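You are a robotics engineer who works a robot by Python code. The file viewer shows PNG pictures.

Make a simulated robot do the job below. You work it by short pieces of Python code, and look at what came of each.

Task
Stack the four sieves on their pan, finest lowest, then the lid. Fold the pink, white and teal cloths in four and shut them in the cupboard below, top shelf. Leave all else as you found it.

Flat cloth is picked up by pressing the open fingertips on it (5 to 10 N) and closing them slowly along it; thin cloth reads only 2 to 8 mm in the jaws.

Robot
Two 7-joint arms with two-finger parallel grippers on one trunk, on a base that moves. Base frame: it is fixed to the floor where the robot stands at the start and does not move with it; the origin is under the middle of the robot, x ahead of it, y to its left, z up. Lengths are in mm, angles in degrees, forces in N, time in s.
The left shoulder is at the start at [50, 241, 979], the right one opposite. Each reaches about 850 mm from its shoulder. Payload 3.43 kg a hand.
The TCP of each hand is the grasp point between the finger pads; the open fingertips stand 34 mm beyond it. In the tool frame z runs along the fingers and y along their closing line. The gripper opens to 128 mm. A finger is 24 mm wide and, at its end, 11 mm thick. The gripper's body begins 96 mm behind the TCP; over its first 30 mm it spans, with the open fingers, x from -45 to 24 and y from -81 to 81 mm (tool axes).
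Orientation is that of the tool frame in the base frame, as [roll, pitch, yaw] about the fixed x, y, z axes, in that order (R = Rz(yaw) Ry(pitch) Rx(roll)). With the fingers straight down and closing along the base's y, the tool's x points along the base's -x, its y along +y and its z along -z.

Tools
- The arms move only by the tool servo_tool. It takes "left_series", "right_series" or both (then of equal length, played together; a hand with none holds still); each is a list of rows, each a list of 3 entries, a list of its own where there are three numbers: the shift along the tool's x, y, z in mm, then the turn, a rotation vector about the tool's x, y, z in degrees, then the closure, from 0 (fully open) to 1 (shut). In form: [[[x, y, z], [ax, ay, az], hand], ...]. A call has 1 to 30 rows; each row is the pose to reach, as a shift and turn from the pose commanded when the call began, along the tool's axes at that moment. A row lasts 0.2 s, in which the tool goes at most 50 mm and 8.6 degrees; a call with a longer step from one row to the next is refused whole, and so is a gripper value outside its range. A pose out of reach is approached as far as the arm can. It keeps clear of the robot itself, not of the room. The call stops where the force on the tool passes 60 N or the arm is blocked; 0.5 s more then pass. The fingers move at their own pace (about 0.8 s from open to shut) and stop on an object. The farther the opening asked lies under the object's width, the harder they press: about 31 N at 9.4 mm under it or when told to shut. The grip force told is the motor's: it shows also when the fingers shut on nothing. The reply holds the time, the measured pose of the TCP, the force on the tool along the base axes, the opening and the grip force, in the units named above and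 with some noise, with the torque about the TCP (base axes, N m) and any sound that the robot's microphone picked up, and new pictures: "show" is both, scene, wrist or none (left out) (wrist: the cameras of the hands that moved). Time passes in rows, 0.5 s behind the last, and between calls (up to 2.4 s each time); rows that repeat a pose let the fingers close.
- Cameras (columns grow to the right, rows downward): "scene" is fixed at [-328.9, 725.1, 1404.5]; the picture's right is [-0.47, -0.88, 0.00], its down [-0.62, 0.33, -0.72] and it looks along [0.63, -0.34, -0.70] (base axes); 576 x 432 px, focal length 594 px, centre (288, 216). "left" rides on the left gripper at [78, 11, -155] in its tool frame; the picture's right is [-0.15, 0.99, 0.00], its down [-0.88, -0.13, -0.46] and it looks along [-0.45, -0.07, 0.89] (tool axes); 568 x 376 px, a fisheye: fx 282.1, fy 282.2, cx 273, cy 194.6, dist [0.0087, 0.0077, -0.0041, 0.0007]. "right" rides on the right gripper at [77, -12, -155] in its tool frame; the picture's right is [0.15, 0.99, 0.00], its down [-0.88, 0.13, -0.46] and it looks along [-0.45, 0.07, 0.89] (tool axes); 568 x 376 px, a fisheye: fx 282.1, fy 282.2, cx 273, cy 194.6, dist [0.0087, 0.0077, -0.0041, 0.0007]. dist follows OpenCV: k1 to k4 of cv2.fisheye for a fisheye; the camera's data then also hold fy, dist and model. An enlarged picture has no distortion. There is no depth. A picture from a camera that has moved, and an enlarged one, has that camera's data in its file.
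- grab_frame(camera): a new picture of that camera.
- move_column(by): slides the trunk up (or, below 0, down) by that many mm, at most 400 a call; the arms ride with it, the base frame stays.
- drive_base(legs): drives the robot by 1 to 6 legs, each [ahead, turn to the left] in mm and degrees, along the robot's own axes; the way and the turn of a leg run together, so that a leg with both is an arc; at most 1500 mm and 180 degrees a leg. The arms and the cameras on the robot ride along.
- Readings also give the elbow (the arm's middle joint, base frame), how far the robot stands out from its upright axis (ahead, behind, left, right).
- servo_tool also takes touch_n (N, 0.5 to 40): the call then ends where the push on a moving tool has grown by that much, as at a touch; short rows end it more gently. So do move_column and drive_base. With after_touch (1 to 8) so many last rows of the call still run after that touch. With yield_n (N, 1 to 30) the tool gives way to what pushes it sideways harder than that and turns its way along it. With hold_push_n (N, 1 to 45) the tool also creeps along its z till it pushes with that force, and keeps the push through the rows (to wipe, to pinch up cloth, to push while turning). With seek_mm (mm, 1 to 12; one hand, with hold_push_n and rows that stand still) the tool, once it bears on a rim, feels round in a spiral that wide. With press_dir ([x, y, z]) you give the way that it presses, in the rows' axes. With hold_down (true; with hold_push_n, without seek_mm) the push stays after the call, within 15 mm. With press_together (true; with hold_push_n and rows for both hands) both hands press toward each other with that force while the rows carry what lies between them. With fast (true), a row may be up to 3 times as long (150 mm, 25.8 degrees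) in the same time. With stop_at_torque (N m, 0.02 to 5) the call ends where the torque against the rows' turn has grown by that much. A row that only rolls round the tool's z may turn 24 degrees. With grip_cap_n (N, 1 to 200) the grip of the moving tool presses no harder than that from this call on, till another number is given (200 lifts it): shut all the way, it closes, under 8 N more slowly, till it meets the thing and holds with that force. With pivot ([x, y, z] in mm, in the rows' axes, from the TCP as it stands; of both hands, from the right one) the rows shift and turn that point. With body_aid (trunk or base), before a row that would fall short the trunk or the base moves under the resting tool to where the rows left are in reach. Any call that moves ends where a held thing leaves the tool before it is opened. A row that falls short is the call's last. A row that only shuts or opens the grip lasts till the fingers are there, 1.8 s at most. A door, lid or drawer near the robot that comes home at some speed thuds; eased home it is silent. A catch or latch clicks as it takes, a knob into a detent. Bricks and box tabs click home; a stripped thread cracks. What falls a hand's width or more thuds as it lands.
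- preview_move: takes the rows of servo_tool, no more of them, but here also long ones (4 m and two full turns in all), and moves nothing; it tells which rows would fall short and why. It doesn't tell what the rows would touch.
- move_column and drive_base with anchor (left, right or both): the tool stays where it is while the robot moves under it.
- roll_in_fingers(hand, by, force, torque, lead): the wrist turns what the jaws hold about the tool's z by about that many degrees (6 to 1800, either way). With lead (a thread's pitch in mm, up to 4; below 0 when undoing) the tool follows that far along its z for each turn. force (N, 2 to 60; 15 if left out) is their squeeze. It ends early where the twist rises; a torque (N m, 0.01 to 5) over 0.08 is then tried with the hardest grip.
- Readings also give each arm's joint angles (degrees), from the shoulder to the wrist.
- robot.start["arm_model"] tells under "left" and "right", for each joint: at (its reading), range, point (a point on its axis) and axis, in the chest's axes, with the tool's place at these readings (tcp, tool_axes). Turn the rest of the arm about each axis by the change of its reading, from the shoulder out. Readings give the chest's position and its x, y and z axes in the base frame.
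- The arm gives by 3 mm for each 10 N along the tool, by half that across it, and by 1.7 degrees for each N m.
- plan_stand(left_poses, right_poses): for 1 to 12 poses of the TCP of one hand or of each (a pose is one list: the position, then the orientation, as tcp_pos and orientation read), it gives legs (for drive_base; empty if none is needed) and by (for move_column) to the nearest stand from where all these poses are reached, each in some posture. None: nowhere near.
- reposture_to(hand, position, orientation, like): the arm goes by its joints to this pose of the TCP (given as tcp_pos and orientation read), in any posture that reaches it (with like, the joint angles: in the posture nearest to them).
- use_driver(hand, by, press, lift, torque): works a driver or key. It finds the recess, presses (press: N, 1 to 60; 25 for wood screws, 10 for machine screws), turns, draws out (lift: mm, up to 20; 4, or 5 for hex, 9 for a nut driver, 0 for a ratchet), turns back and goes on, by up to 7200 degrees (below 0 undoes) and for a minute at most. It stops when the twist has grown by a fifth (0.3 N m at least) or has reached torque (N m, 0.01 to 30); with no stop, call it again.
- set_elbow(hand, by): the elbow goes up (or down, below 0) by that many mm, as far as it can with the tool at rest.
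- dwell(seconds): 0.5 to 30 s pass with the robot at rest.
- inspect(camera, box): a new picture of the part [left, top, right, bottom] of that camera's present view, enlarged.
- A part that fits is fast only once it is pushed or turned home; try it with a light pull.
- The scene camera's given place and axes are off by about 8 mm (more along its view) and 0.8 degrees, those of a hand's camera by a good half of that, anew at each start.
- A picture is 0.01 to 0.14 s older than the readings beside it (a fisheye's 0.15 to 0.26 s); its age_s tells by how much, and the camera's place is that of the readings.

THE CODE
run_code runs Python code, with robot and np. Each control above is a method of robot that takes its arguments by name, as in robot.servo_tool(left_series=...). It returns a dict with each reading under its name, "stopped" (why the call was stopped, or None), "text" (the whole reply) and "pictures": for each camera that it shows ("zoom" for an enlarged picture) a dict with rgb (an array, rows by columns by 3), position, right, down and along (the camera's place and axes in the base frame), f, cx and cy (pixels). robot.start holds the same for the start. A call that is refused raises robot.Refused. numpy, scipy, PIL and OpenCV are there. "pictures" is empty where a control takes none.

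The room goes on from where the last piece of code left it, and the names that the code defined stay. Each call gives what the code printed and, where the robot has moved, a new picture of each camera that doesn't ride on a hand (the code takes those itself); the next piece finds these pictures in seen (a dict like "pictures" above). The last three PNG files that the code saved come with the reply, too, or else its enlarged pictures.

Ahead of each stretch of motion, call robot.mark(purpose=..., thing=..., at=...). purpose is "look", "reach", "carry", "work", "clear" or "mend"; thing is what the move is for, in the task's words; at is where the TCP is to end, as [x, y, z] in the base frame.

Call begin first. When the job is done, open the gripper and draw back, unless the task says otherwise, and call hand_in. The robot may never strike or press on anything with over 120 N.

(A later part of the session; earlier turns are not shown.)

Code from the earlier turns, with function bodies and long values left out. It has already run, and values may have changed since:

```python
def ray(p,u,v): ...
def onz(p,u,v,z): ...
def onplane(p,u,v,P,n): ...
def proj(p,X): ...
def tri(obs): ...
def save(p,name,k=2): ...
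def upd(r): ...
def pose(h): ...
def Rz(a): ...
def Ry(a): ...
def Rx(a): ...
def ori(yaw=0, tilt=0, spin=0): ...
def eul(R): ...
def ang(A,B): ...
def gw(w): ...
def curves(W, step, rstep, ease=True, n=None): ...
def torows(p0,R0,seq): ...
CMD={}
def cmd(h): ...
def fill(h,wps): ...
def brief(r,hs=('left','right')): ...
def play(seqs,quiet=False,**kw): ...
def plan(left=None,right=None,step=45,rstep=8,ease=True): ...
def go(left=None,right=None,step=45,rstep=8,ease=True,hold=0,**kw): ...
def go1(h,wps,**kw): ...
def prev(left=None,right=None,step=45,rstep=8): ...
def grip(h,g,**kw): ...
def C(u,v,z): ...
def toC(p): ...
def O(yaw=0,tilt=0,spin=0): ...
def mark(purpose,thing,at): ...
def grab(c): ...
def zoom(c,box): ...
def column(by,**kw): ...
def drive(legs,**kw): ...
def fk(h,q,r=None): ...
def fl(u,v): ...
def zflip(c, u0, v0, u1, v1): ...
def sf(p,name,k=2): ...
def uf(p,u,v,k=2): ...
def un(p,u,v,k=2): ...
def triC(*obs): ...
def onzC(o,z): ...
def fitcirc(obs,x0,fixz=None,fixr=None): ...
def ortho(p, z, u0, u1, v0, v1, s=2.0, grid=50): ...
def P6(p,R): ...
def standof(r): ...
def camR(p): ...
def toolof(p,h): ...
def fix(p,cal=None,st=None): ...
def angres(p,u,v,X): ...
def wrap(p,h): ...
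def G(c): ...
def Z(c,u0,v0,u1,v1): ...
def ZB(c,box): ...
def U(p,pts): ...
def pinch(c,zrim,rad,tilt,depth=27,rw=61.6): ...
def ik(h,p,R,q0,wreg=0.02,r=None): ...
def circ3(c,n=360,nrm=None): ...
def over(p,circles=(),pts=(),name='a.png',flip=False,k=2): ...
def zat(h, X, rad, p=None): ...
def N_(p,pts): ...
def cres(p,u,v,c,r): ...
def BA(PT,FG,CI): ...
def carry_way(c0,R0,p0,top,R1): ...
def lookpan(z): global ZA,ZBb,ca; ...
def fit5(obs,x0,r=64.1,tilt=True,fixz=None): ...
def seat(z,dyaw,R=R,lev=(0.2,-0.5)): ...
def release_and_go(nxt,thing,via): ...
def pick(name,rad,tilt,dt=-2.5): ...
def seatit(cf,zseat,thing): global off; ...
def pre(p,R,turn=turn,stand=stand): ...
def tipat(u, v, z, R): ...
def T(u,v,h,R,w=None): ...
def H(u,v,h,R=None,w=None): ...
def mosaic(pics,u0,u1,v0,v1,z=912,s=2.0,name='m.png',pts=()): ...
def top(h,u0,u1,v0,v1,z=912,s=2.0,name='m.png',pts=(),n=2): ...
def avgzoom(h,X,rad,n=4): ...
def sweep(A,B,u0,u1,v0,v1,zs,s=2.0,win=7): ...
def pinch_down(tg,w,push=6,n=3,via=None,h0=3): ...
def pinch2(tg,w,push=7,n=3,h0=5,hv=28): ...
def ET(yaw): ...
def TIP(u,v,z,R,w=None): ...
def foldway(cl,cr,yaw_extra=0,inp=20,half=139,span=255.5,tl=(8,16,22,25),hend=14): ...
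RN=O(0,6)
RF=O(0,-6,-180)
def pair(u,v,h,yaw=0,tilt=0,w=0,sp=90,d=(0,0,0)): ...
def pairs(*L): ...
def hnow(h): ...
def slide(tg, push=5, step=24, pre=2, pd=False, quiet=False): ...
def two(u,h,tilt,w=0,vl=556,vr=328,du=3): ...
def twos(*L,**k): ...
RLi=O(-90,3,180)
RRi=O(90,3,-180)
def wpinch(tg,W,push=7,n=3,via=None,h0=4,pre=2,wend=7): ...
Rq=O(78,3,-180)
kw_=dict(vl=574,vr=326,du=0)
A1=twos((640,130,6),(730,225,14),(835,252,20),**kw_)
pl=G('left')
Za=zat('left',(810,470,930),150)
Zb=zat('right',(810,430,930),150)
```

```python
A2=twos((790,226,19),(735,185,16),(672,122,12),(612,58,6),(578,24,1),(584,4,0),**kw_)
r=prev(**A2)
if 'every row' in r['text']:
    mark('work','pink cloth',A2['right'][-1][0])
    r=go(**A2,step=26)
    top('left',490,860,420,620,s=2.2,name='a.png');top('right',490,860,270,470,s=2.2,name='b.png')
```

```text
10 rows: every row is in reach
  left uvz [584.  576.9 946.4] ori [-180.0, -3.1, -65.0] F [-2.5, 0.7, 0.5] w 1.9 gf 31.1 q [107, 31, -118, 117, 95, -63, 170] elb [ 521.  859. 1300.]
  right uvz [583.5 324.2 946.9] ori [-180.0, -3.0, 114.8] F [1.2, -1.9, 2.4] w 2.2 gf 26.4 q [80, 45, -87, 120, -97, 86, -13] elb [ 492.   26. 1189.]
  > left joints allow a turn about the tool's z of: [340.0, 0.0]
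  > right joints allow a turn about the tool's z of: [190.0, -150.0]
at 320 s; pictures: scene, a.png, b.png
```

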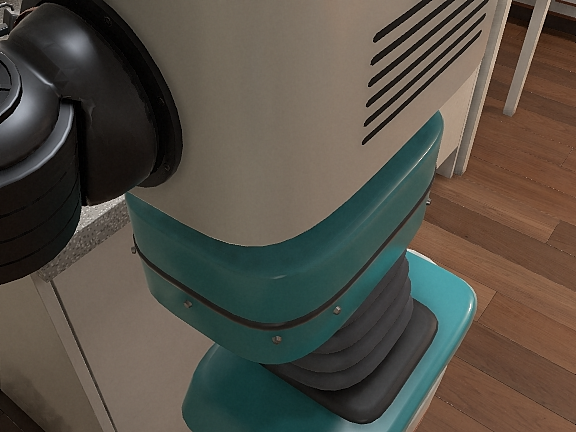

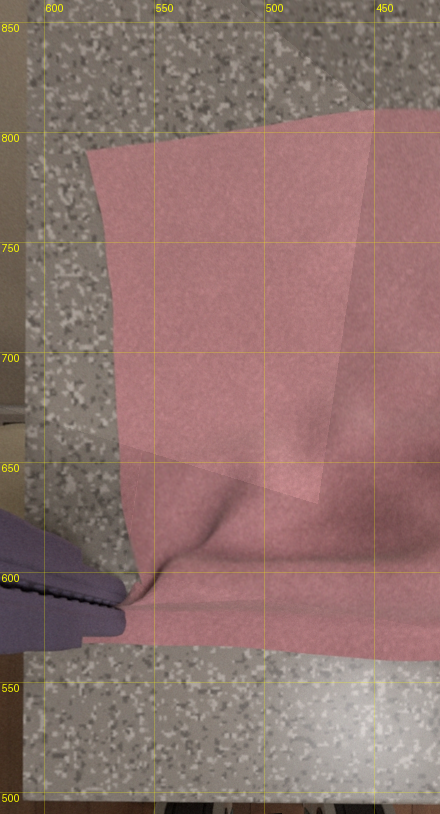

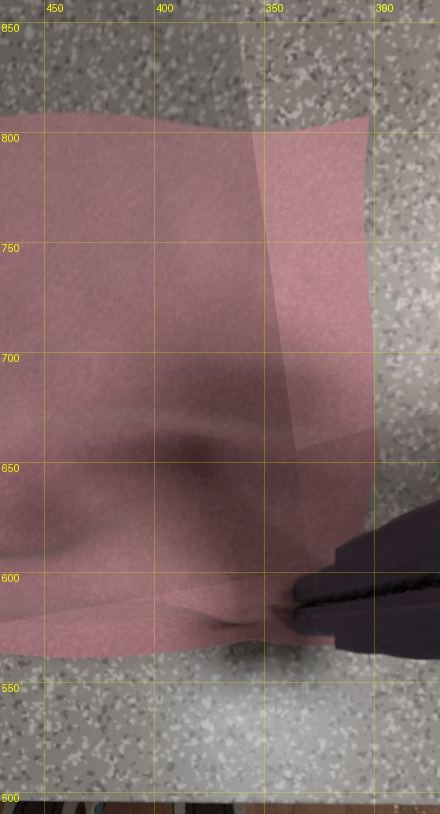

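```python
CMD.clear()
hl=hnow('left')[2];hr=hnow('right')[2]
S={'left':[H(584,575,hl,RLi,0)]*2+[H(584-4*i,575,hl,RLi,w) for i,w in enumerate((14,28,42),1)]+[H(562,575,hl,RLi,42),H(555,575,hl,RLi,42)],
   'right':[H(584,326,hr,RRi,0)]*2+[H(584-4*i,326,hr,RRi,w) for i,w in enumerate((14,28,42),1)]+[H(562,326,hr,RRi,42),H(555,326,hr,RRi,42)]}
mark('work','pink cloth',S['right'][-1][0])
r=play(S,hold_push_n=5)
top('left',490,860,420,620,s=2.2,name='a.png');top('right',490,860,270,470,s=2.2,name='b.png')
```

```text
left uvz [555.3 576.5 945.7] ori [179.9, -3.1, -64.8] F [0.4, -1.4, 0.2] w 41.5 gf 0.1 q [123, 21, -135, 123, 104, -45, 173] elb [ 511.  813. 1376.]
  right uvz [555.  324.  945.7] ori [179.8, -3.0, 114.8] F [3.0, -1.5, 3.3] w 41.9 gf 0.0 q [79, 46, -88, 126, -99, 86, -9] elb [ 485.   19. 1186.]
  > left joints allow a turn about the tool's z of: [340.0, 0.0]
  > right joints allow a turn about the tool's z of: [180.0, -160.0]
at 322 s; pictures: scene, a.png, b.png
```

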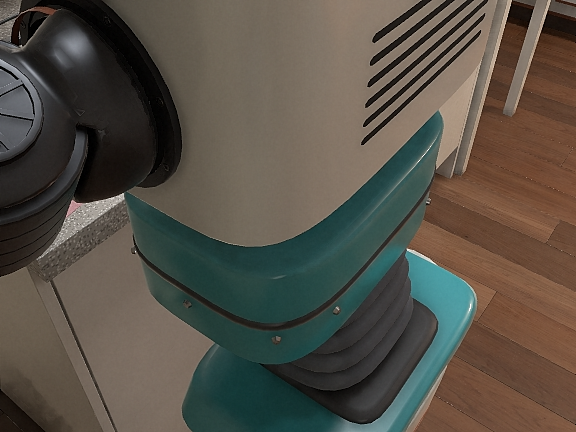

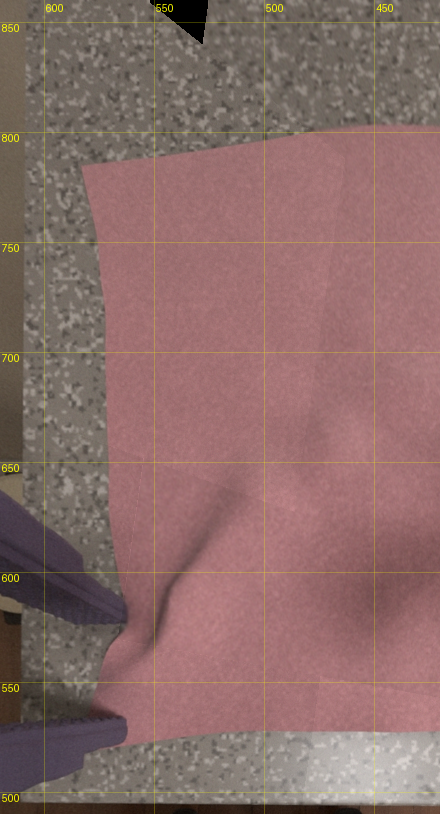

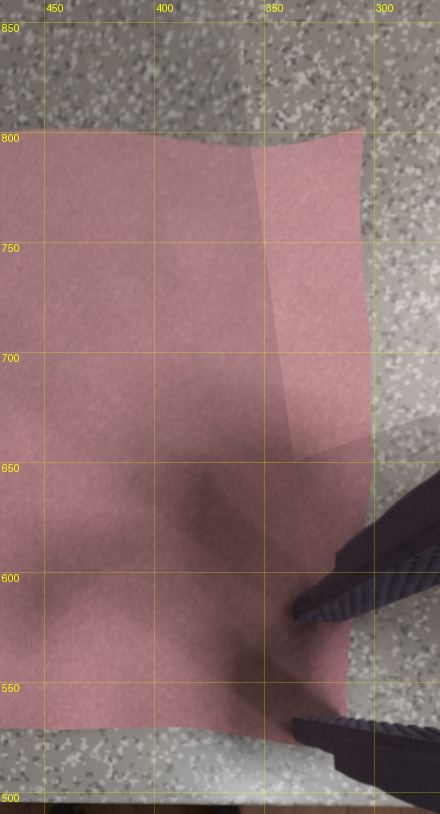

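```python
Wl=[H(557,575,30,RLi,42),H(610,562,60,RLi,41),H(650,550,60,RLi,40)]
Wr=[H(557,326,30,RRi,42),H(615,326,60,RRi,41),H(659,326,60,RRi,40)]
mark('reach','pink cloth',Wl[-1][0])
r=go(left=Wl,right=Wr,step=32)
top('left',490,840,430,630,s=2.5,name='a.png');top('right',490,840,270,470,s=2.5,name='b.png')
```

```text
left uvz [ 649.4  551.1 1002.5] ori [-180.0, -2.8, -65.1] F [-1.4, -0.8, -3.7] w 39.7 gf 0.0 q [122, 18, -128, 100, 120, -58, 153] elb [ 517.  795. 1376.]
  right uvz [ 659.   324.8 1004.1] ori [-179.7, -2.8, 115.4] F [2.1, -1.8, 0.0] w 40.0 gf 0.0 q [85, 38, -82, 103, -90, 93, -25] elb [ 515.   52. 1212.]
  > left joints allow a turn about the tool's z of: [330.0, -30.0]
  > right joints allow a turn about the tool's z of: [190.0, -140.0]
at 324 s; pictures: scene, a.png, b.png
```

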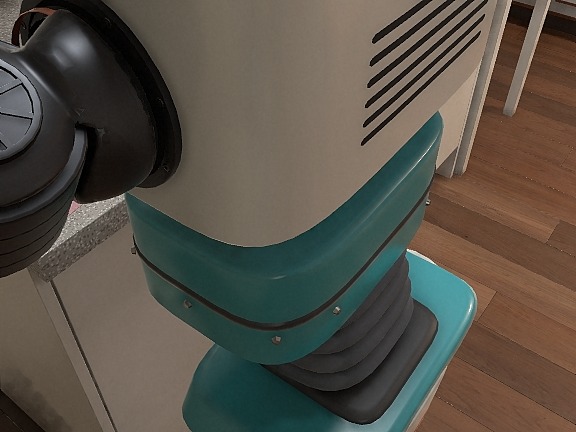

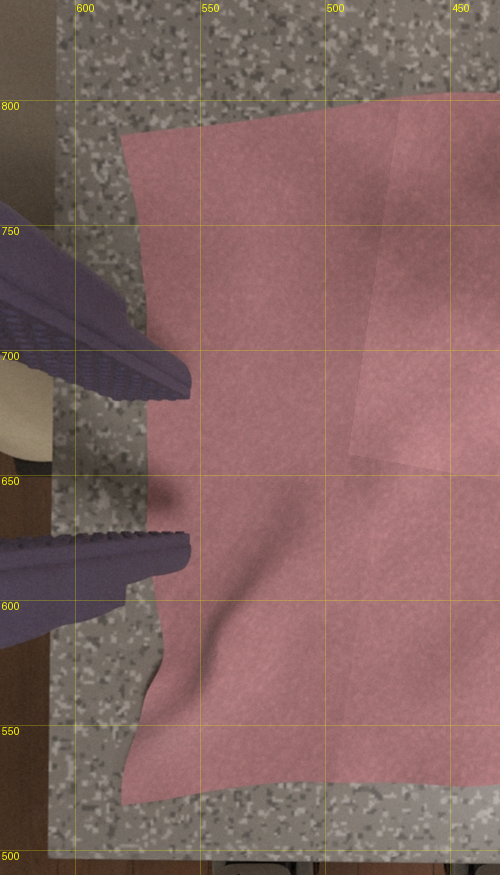

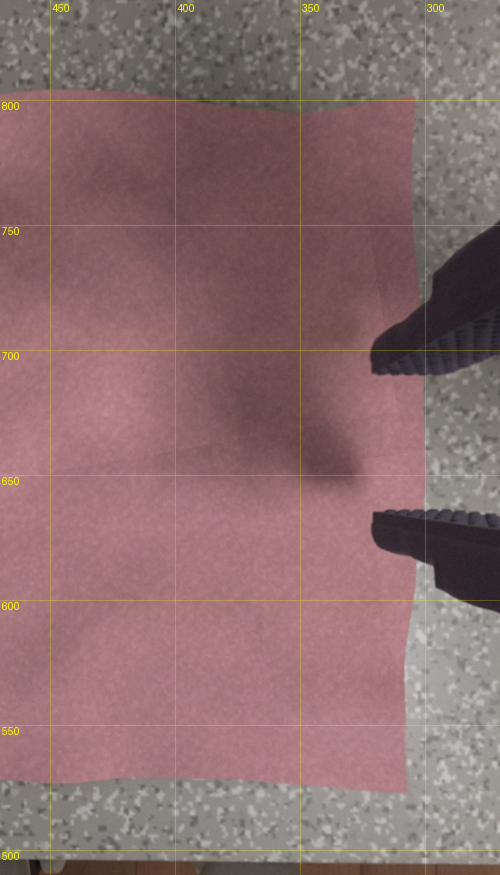

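```python
mark('reach','pink cloth',H(661,324,3,RRi)[0])
r=wpinch({'left':(651,551,RLi),'right':(661,324,RRi)},42,push=6,n=2)
top('left',490,840,430,630,s=2.5,name='a.png');top('right',490,840,270,470,s=2.5,name='b.png')
```

```text
[('left', 6.5, 0.1, [-0.4, 0.5, 6.4]), ('right', 7.4, 0.0, [2.1, -2.2, 6.0])] 336.1
  left uvz [650.6 551.9 946.2] ori [-179.8, -3.0, -65.1] F [-1.5, 0.8, 7.9] w 2.2 gf 28.1 q [116, 16, -132, 100, 115, -52, 155] elb [ 534.  785. 1348.]
  right uvz [660.5 323.2 945.7] ori [-179.7, -3.0, 115.5] F [2.2, -1.7, 6.5] w 2.2 gf 22.9 q [79, 39, -85, 102, -96, 87, -27] elb [ 512.   52. 1184.]
  > left joints allow a turn about the tool's z of: [330.0, -30.0]
  > right joints allow a turn about the tool's z of: [200.0, -140.0]
at 337 s; pictures: scene, a.png, b.png
```

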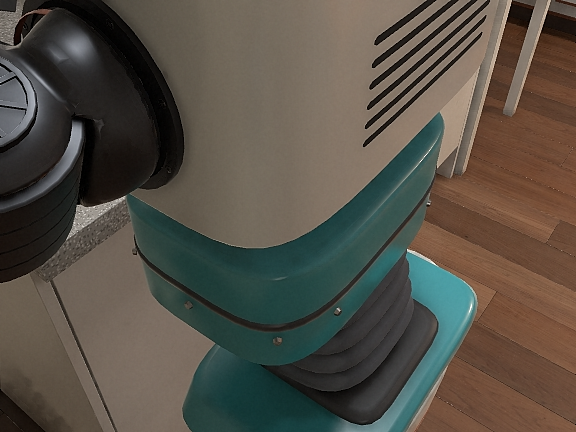

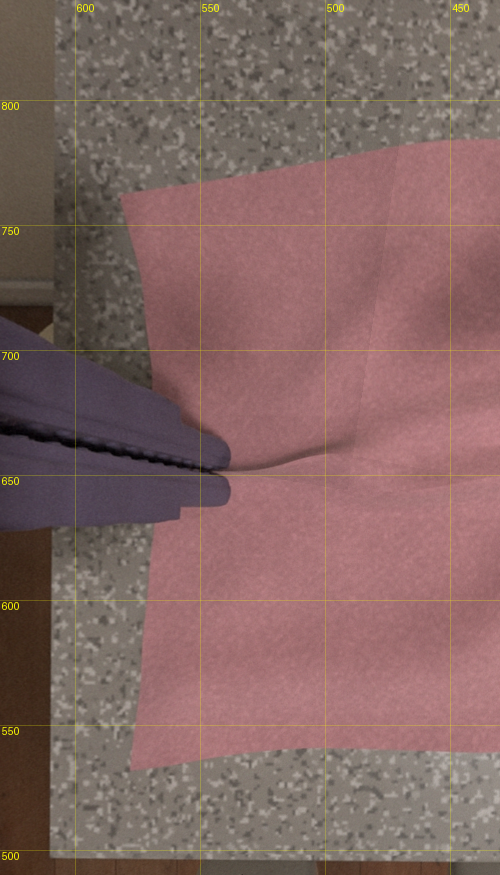

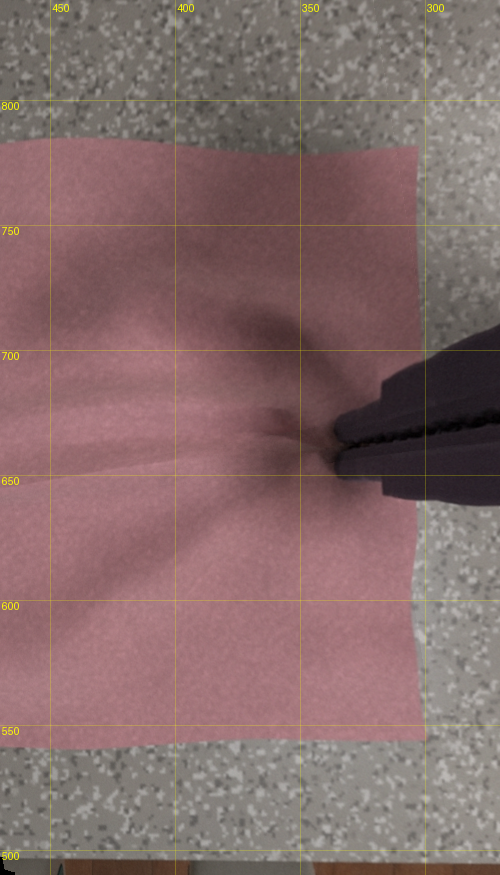

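```python
kw_=dict(vl=552,vr=324,du=0)
B1=twos((650,55,0),(610,120,-4),(535,140,-10),(464,132,-16),**kw_)
B2=twos((460,96,-18),(515,72,-21),(590,38,-24),(658,12,-26),**kw_)
r=prev(left=B1['left']+B2['left'],right=B1['right']+B2['right'])
if 'every row' in r['text']:
    mark('work','pink cloth',B2['right'][-1][0])
    r=go(left=B1['left']+B2['left'],right=B1['right']+B2['right'],step=26)
    top('left',480,740,420,620,s=2.5,name='a.png');top('right',480,740,270,470,s=2.5,name='b.png')
```

```text
14 rows: every row is in reach
  left uvz [672.3 554.6 948.2] ori [153.7, -2.8, -63.5] F [-0.6, 0.0, -5.2] w 2.2 gf 27.9 q [97, 10, -119, 62, 131, -86, 131] elb [ 563.  755. 1257.]
  right uvz [673.5 321.9 951.2] ori [-153.3, -2.8, 113.4] F [1.8, -1.4, -1.3] w 2.2 gf 22.7 q [80, 24, -85, 67, -77, 104, -43] elb [ 547.  119. 1179.]
  > left joints allow a turn about the tool's z of: [310.0, -50.0]
  > right joints allow a turn about the tool's z of: [220.0, -120.0]
at 342 s; pictures: scene, a.png, b.png
```

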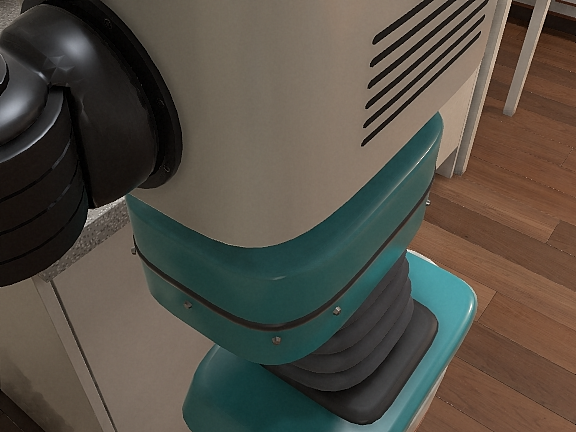

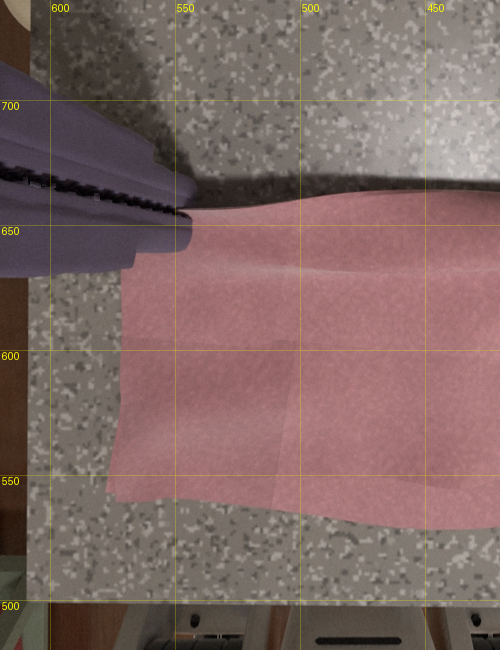

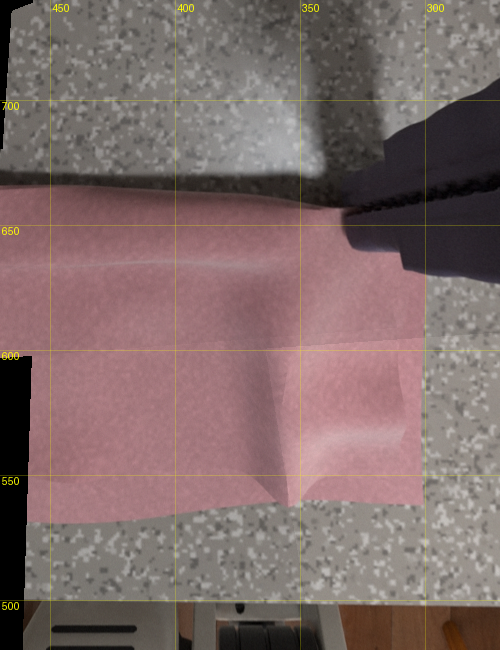

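```python
Za=zat('right',(570,340,920),60);save(Za,'a.png',2);save(G('right'),'b.png',2)
try:
    Zb=zat('left',(570,400,920),100);save(Zb,'c.png',2)
except Exception as e: print(e)
```

```text
at 342 s; pictures: a.png, b.png, c.png
```

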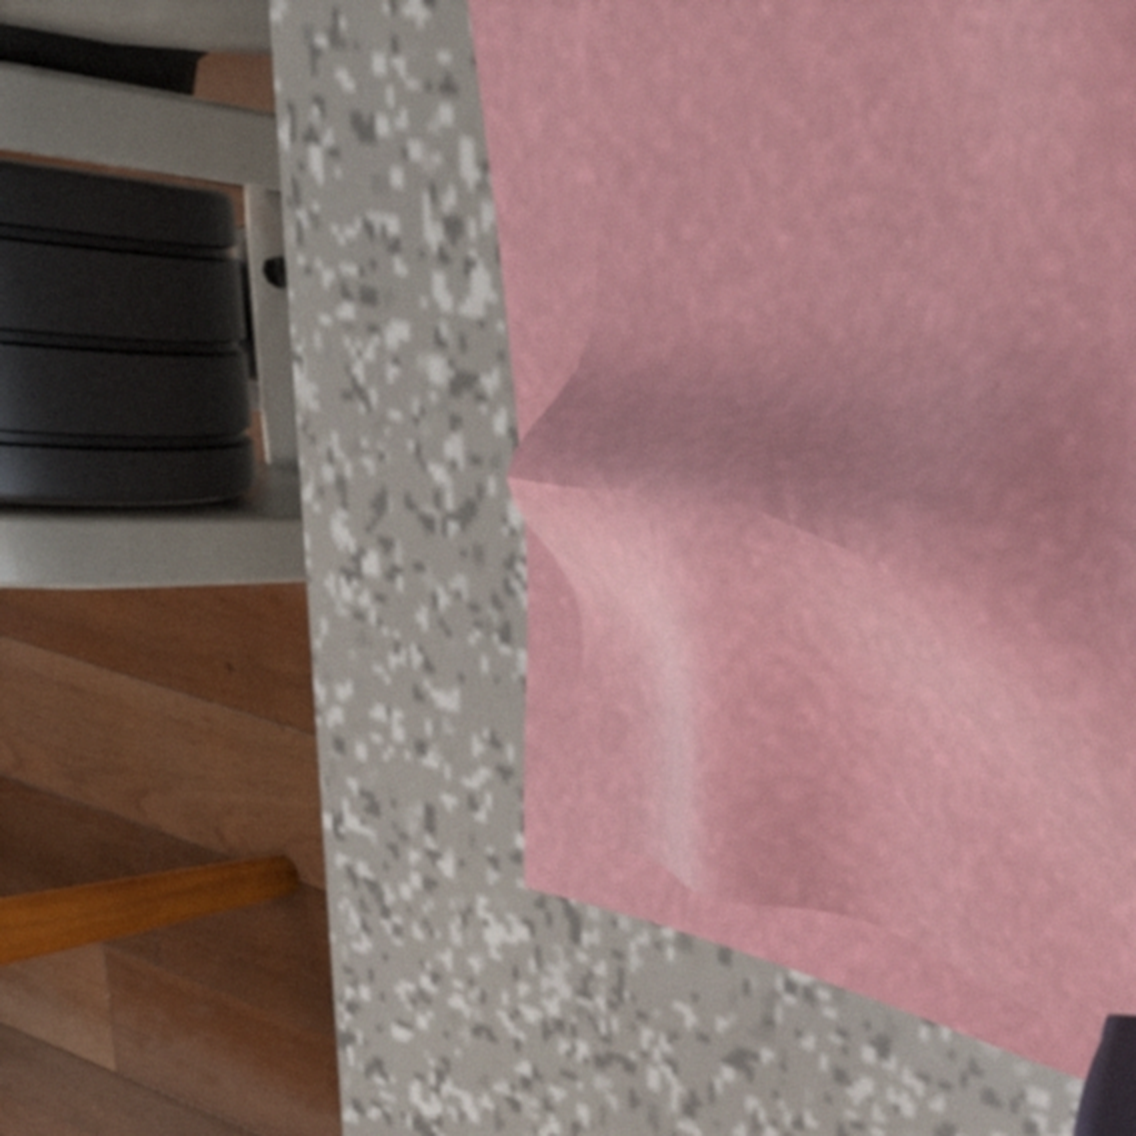

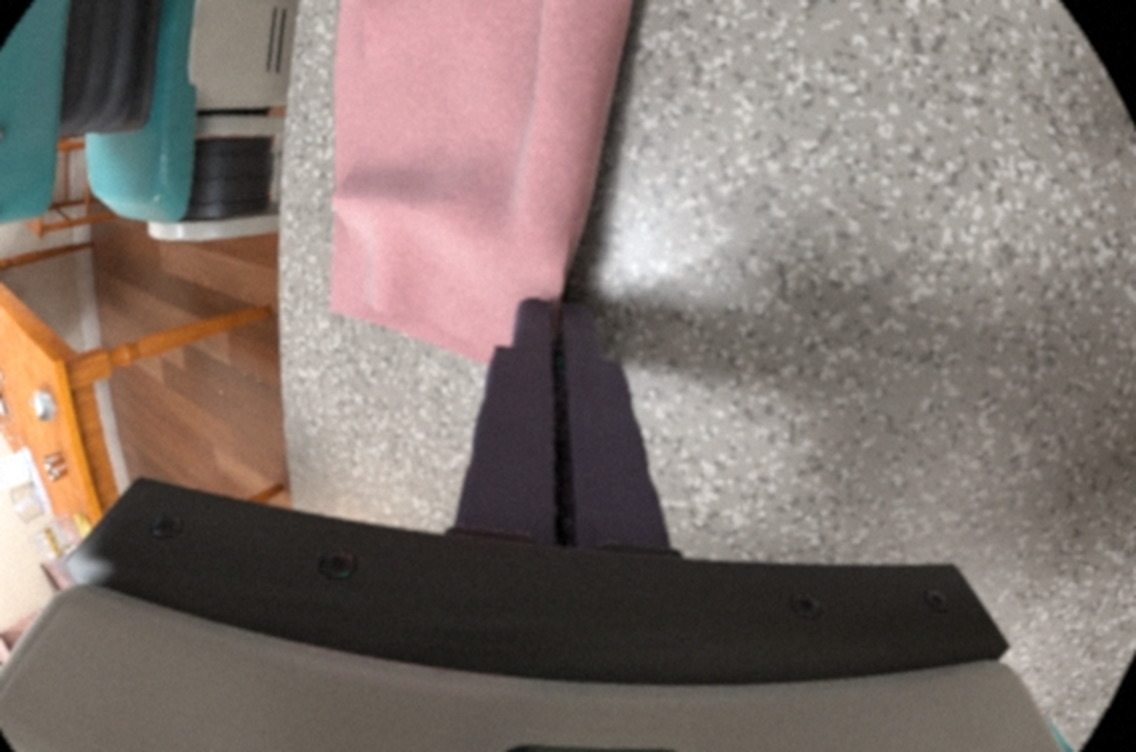

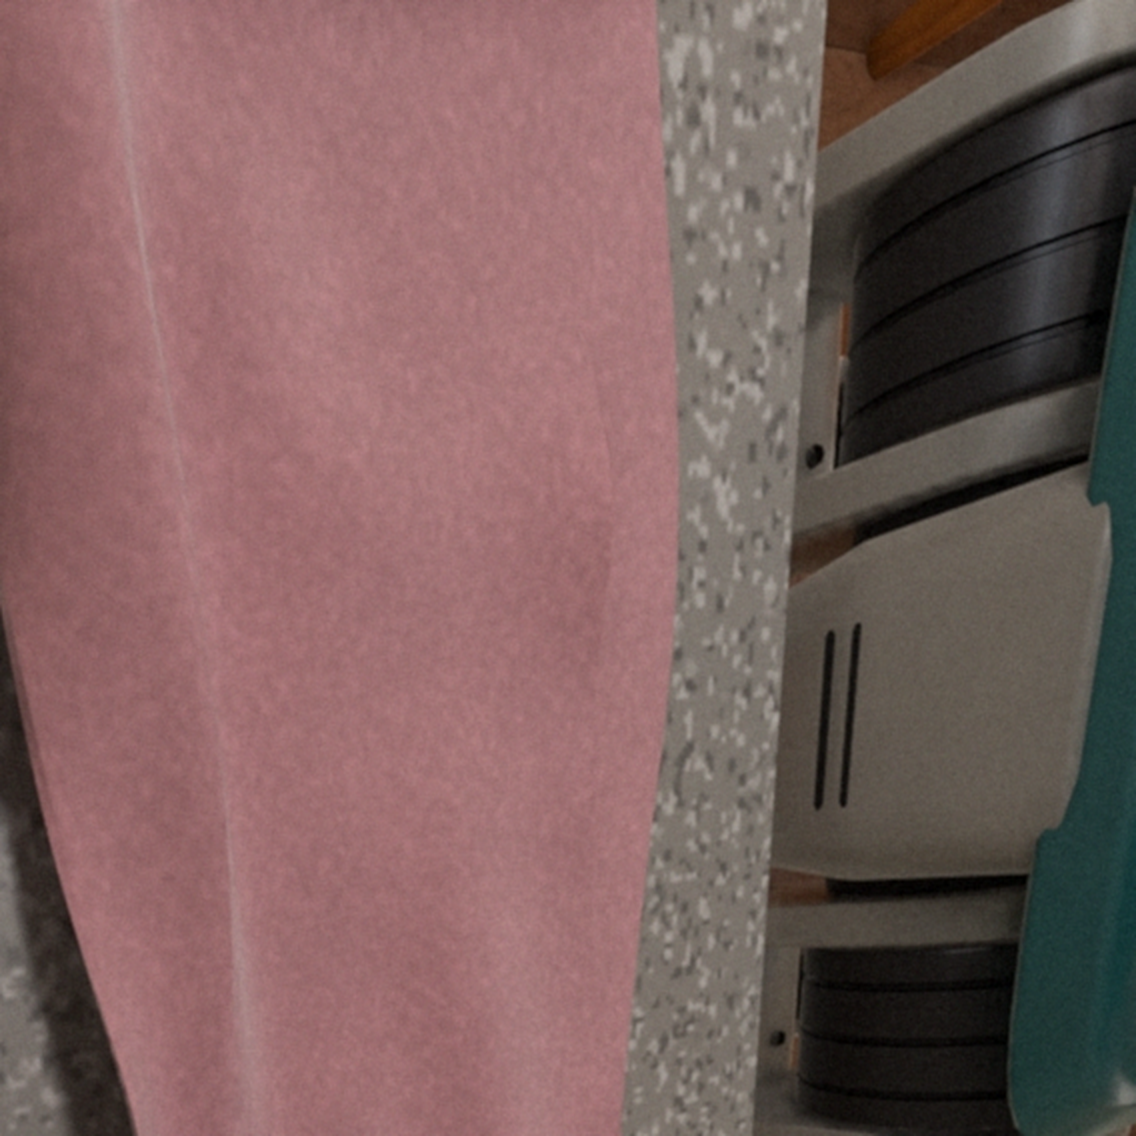

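```python
PW=twos((660,14,-25,22),(678,34,-17,28),(682,72,-8,36),**kw_)
PW['left']+= [H(640,535,115,O(0,4,50),60),H(585,520,120,O(0,6,8),76)]
PW['right']+=[H(680,335,115,O(0,-2,-125),60),H(665,350,120,O(0,-4,-165),76)]
r=prev(**PW)
if 'every row' in r['text']:
    mark('clear','pink cloth',PW['right'][-1][0])
    S=plan(PW['left'][1:],PW['right'][1:],step=30)
    for h in S: S[h]=[PW[h][0]]*2+[(p,R,min(g,gw(22))) for p,R,g in S[h]]
    r=play(S)
    top('left',490,740,270,620,s=2.5,name='a.png');top('right',490,740,270,620,s=2.5,name='b.png')
```

```text
15 rows: every row is in reach
  left uvz [ 581.8  521.4 1060.4] ori [-179.2, 5.5, -147.2] F [0.2, 0.7, -2.7] w 75.6 gf 0.1 q [119, 21, -107, 114, 107, -73, 94] elb [ 516.  810. 1369.]
  right uvz [ 669.3  349.7 1062.7] ori [-178.6, 4.4, 39.9] F [3.9, -2.0, 1.4] w 76.0 gf 0.0 q [94, 30, -83, 92, -81, 100, 49] elb [ 538.   92. 1252.]
  > left joints allow a turn about the tool's z of: [270.0, -110.0]
  > right joints allow a turn about the tool's z of: [120.0, -220.0]
at 346 s; pictures: scene, a.png, b.png
```

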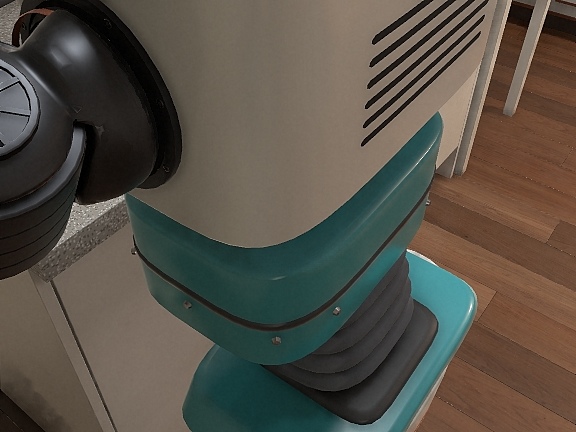

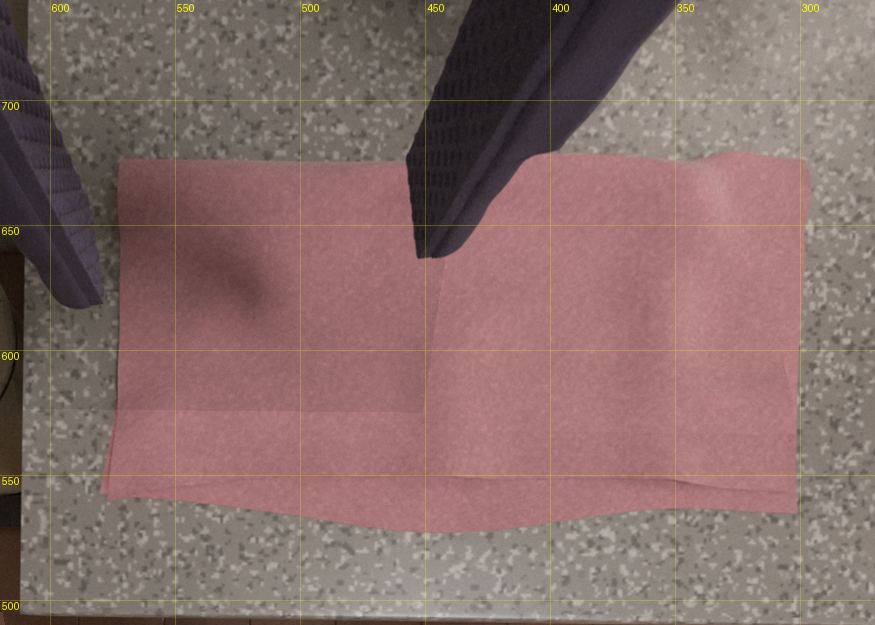

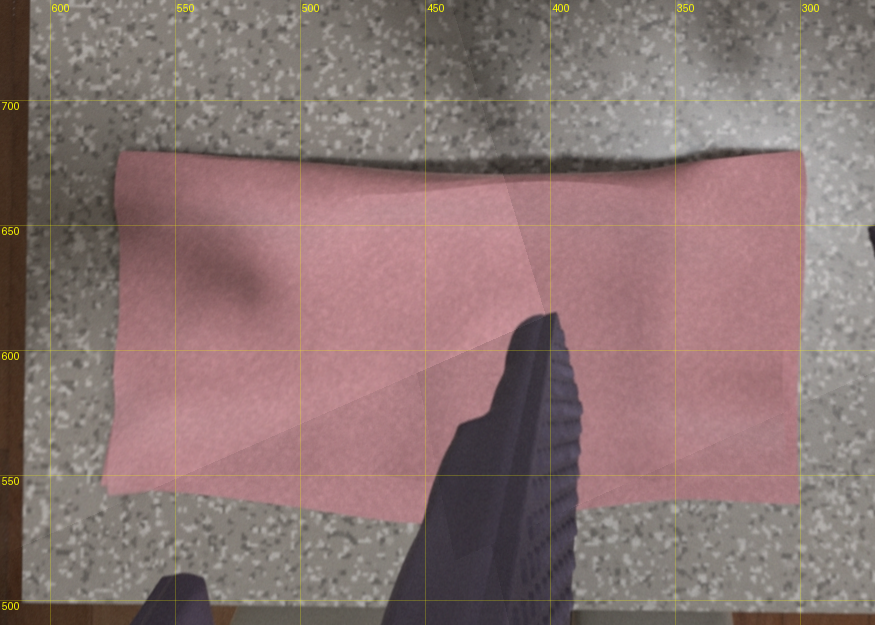

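```python
W=80
mark('reach','pink cloth',H(566,439,5,RN)[0])
r=wpinch({'left':(566,439,RN),'right':(655,436.5,RF)},W,push=8,n=5,h0=6,pre=3,wend=9,via={'left':[H(566,450,70,RN,W)],'right':[H(656,420,70,RF,W)]})
sf(G('left'),'a.png');save(G('right'),'b.png',2);top('left',490,740,270,620,s=2.5,name='c.png')
```

```text
[('left', 10.8, 3.9, [3.1, -0.7, 5.5]), ('right', 9.3, 1.4, [3.7, -2.8, 8.5])] 353.0
  left uvz [563.1 438.1 947. ] ori [-179.5, 5.8, -154.8] F [2.7, -1.0, 6.3] w 3.7 gf 6.6 q [107, 2, -114, 107, 94, -63, 100] elb [ 556.  710. 1312.]
  right uvz [658.2 436.4 946.3] ori [-179.8, 6.5, 25.1] F [2.0, -2.3, 8.6] w 2.8 gf 29.7 q [84, 16, -91, 85, -89, 89, 69] elb [ 562.  163. 1198.]
  > left joints allow a turn about the tool's z of: [270.0, -70.0]
  > right joints allow a turn about the tool's z of: [100.0, -240.0]
at 358 s; pictures: scene, a.png, b.png, c.png
```

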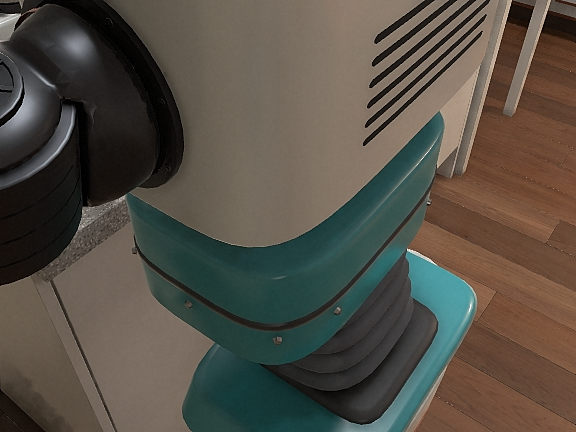

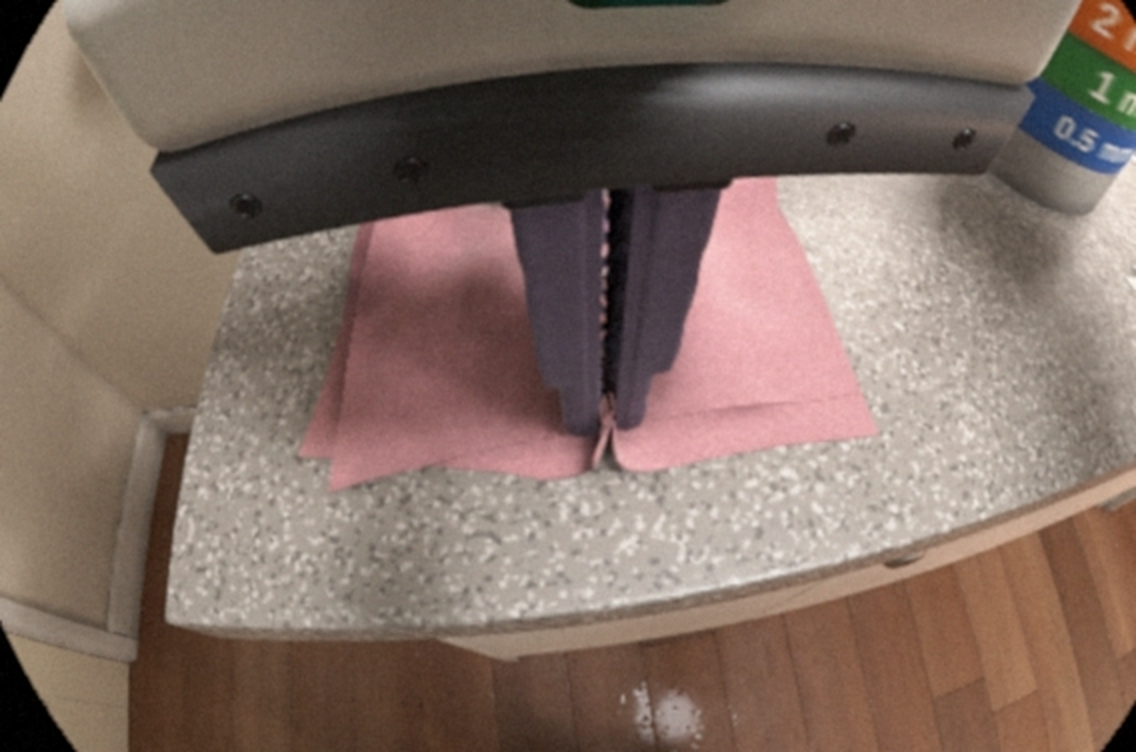

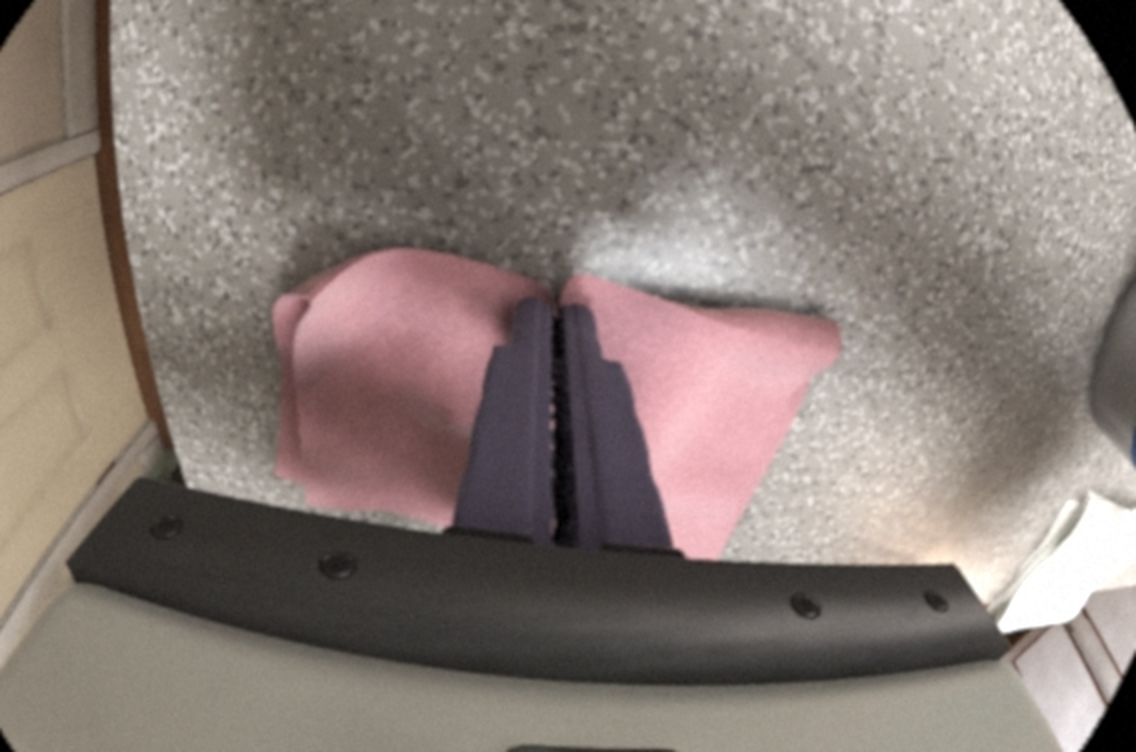

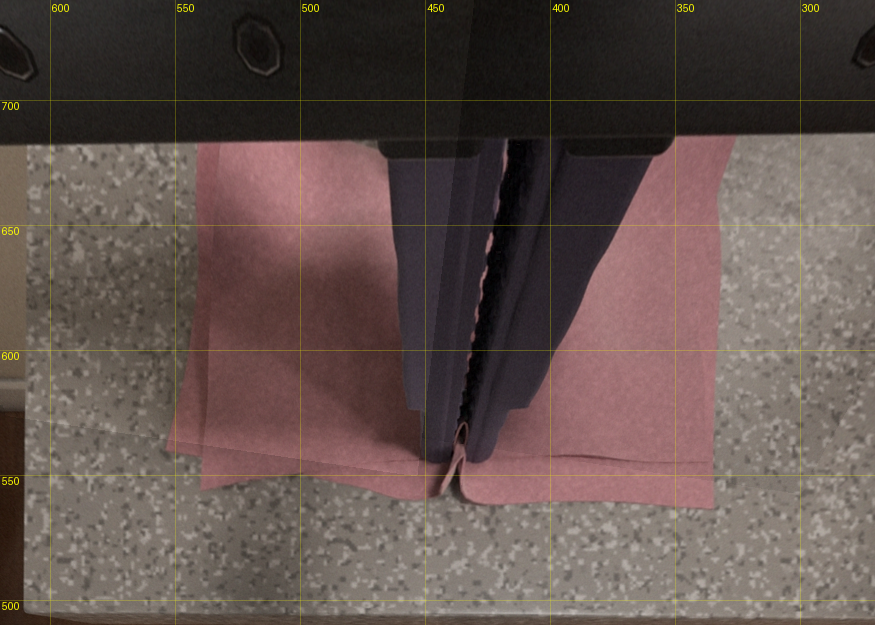

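```python
PW=pairs((611,437.5,14,0,0,0,89),(613,437,60,0,0,0,89),(625,432,120,-15,0,0,89),(680,385,126,-65,6,0,89),(728,350,120,-90,14,0,89))
PW2=pairs((700,350,94,-90,18,0,89),(656,350,60,-90,21,0,89),(618,351,30,-90,24,0,89),(590,352,14,-90,26,0,89))
r=prev(left=PW['left']+PW2['left'],right=PW['right']+PW2['right'])
if 'every row' in r['text']:
    mark('carry','pink cloth',PW['right'][-1][0])
    S=plan(**PW,step=32)
    for h in S: S[h]=[PW[h][0]]+S[h]
    r=play(S)
    save(G('left'),'a.png',2);save(G('right'),'b.png',2)
```

```text
19 rows: every row is in reach
  left uvz [ 719.4  398.7 1059.1] ori [166.2, 5.6, 113.6] F [1.9, 0.2, -2.6] w 3.4 gf 5.9 q [106, 1, -100, 77, 96, -75, -15] elb [ 556.  703. 1310.]
  right uvz [ 720.7  301.7 1061. ] ori [-166.2, 6.0, -63.7] F [1.9, -1.7, 0.9] w 2.8 gf 31.7 q [94, 44, -84, 102, -93, 85, 148] elb [ 498.   29. 1249.]
  > left joints allow a turn about the tool's z of: [150.0, -190.0]
  > right joints allow a turn about the tool's z of: [20.0, -320.0]
at 362 s; pictures: scene, a.png, b.png
```

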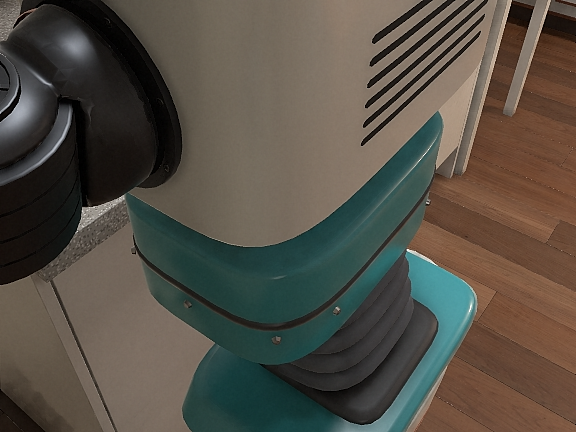

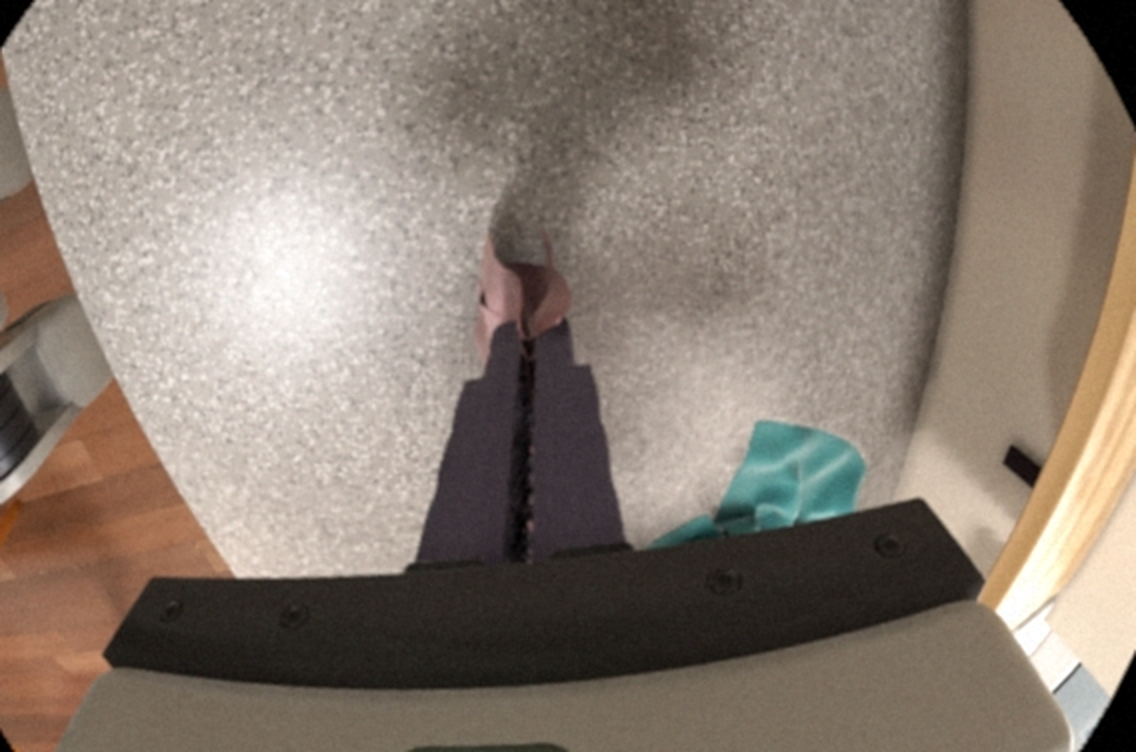

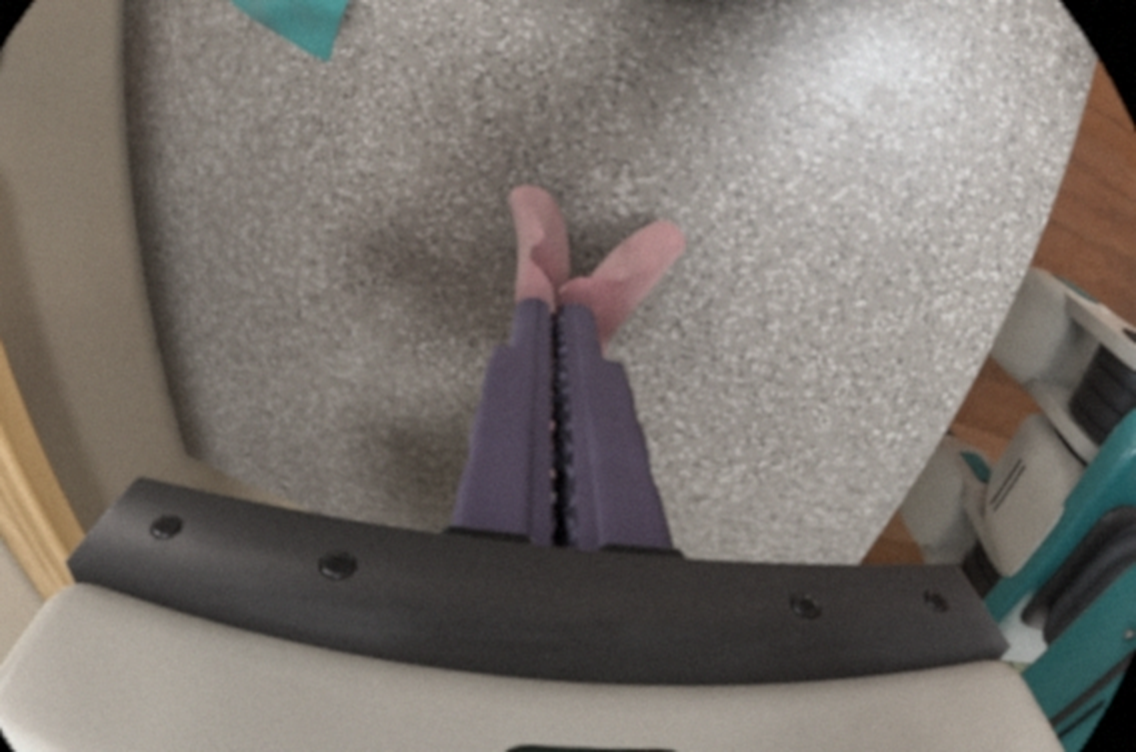

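```python
PW2=pairs((785,352,114,-90,30,0,89),(750,352,102,-90,33,0,89),(706,352,88,-90,33,0,89),(664,352,64,-90,31,0,89),(624,352,36,-90,28,0,89),(592,352,14,-90,26,0,89))
r=prev(**PW2)
if 'every row' in r['text']:
    mark('work','pink cloth',PW2['right'][-1][0])
    r=go(**PW2,step=22)
    save(G('left'),'a.png',2);save(G('right'),'b.png',2)
```

```text
9 rows: every row is in reach
  left uvz [576.9 401.6 952.3] ori [154.2, 5.1, 112.1] F [3.9, -0.2, 0.1] w 3.7 gf 6.4 q [103, -2, -112, 114, 66, -70, 31] elb [ 559.  684. 1293.]
  right uvz [578.1 303.7 954.5] ori [-154.0, 5.6, -62.2] F [1.1, -0.9, 3.2] w 2.8 gf 30.9 q [60, 56, -75, 143, -133, 86, 172] elb [ 428.  -17. 1140.]
  > left joints allow a turn about the tool's z of: [170.0, -180.0]
  > right joints allow a turn about the tool's z of: [0.0, -360.0]
at 365 s; pictures: scene, a.png, b.png
```

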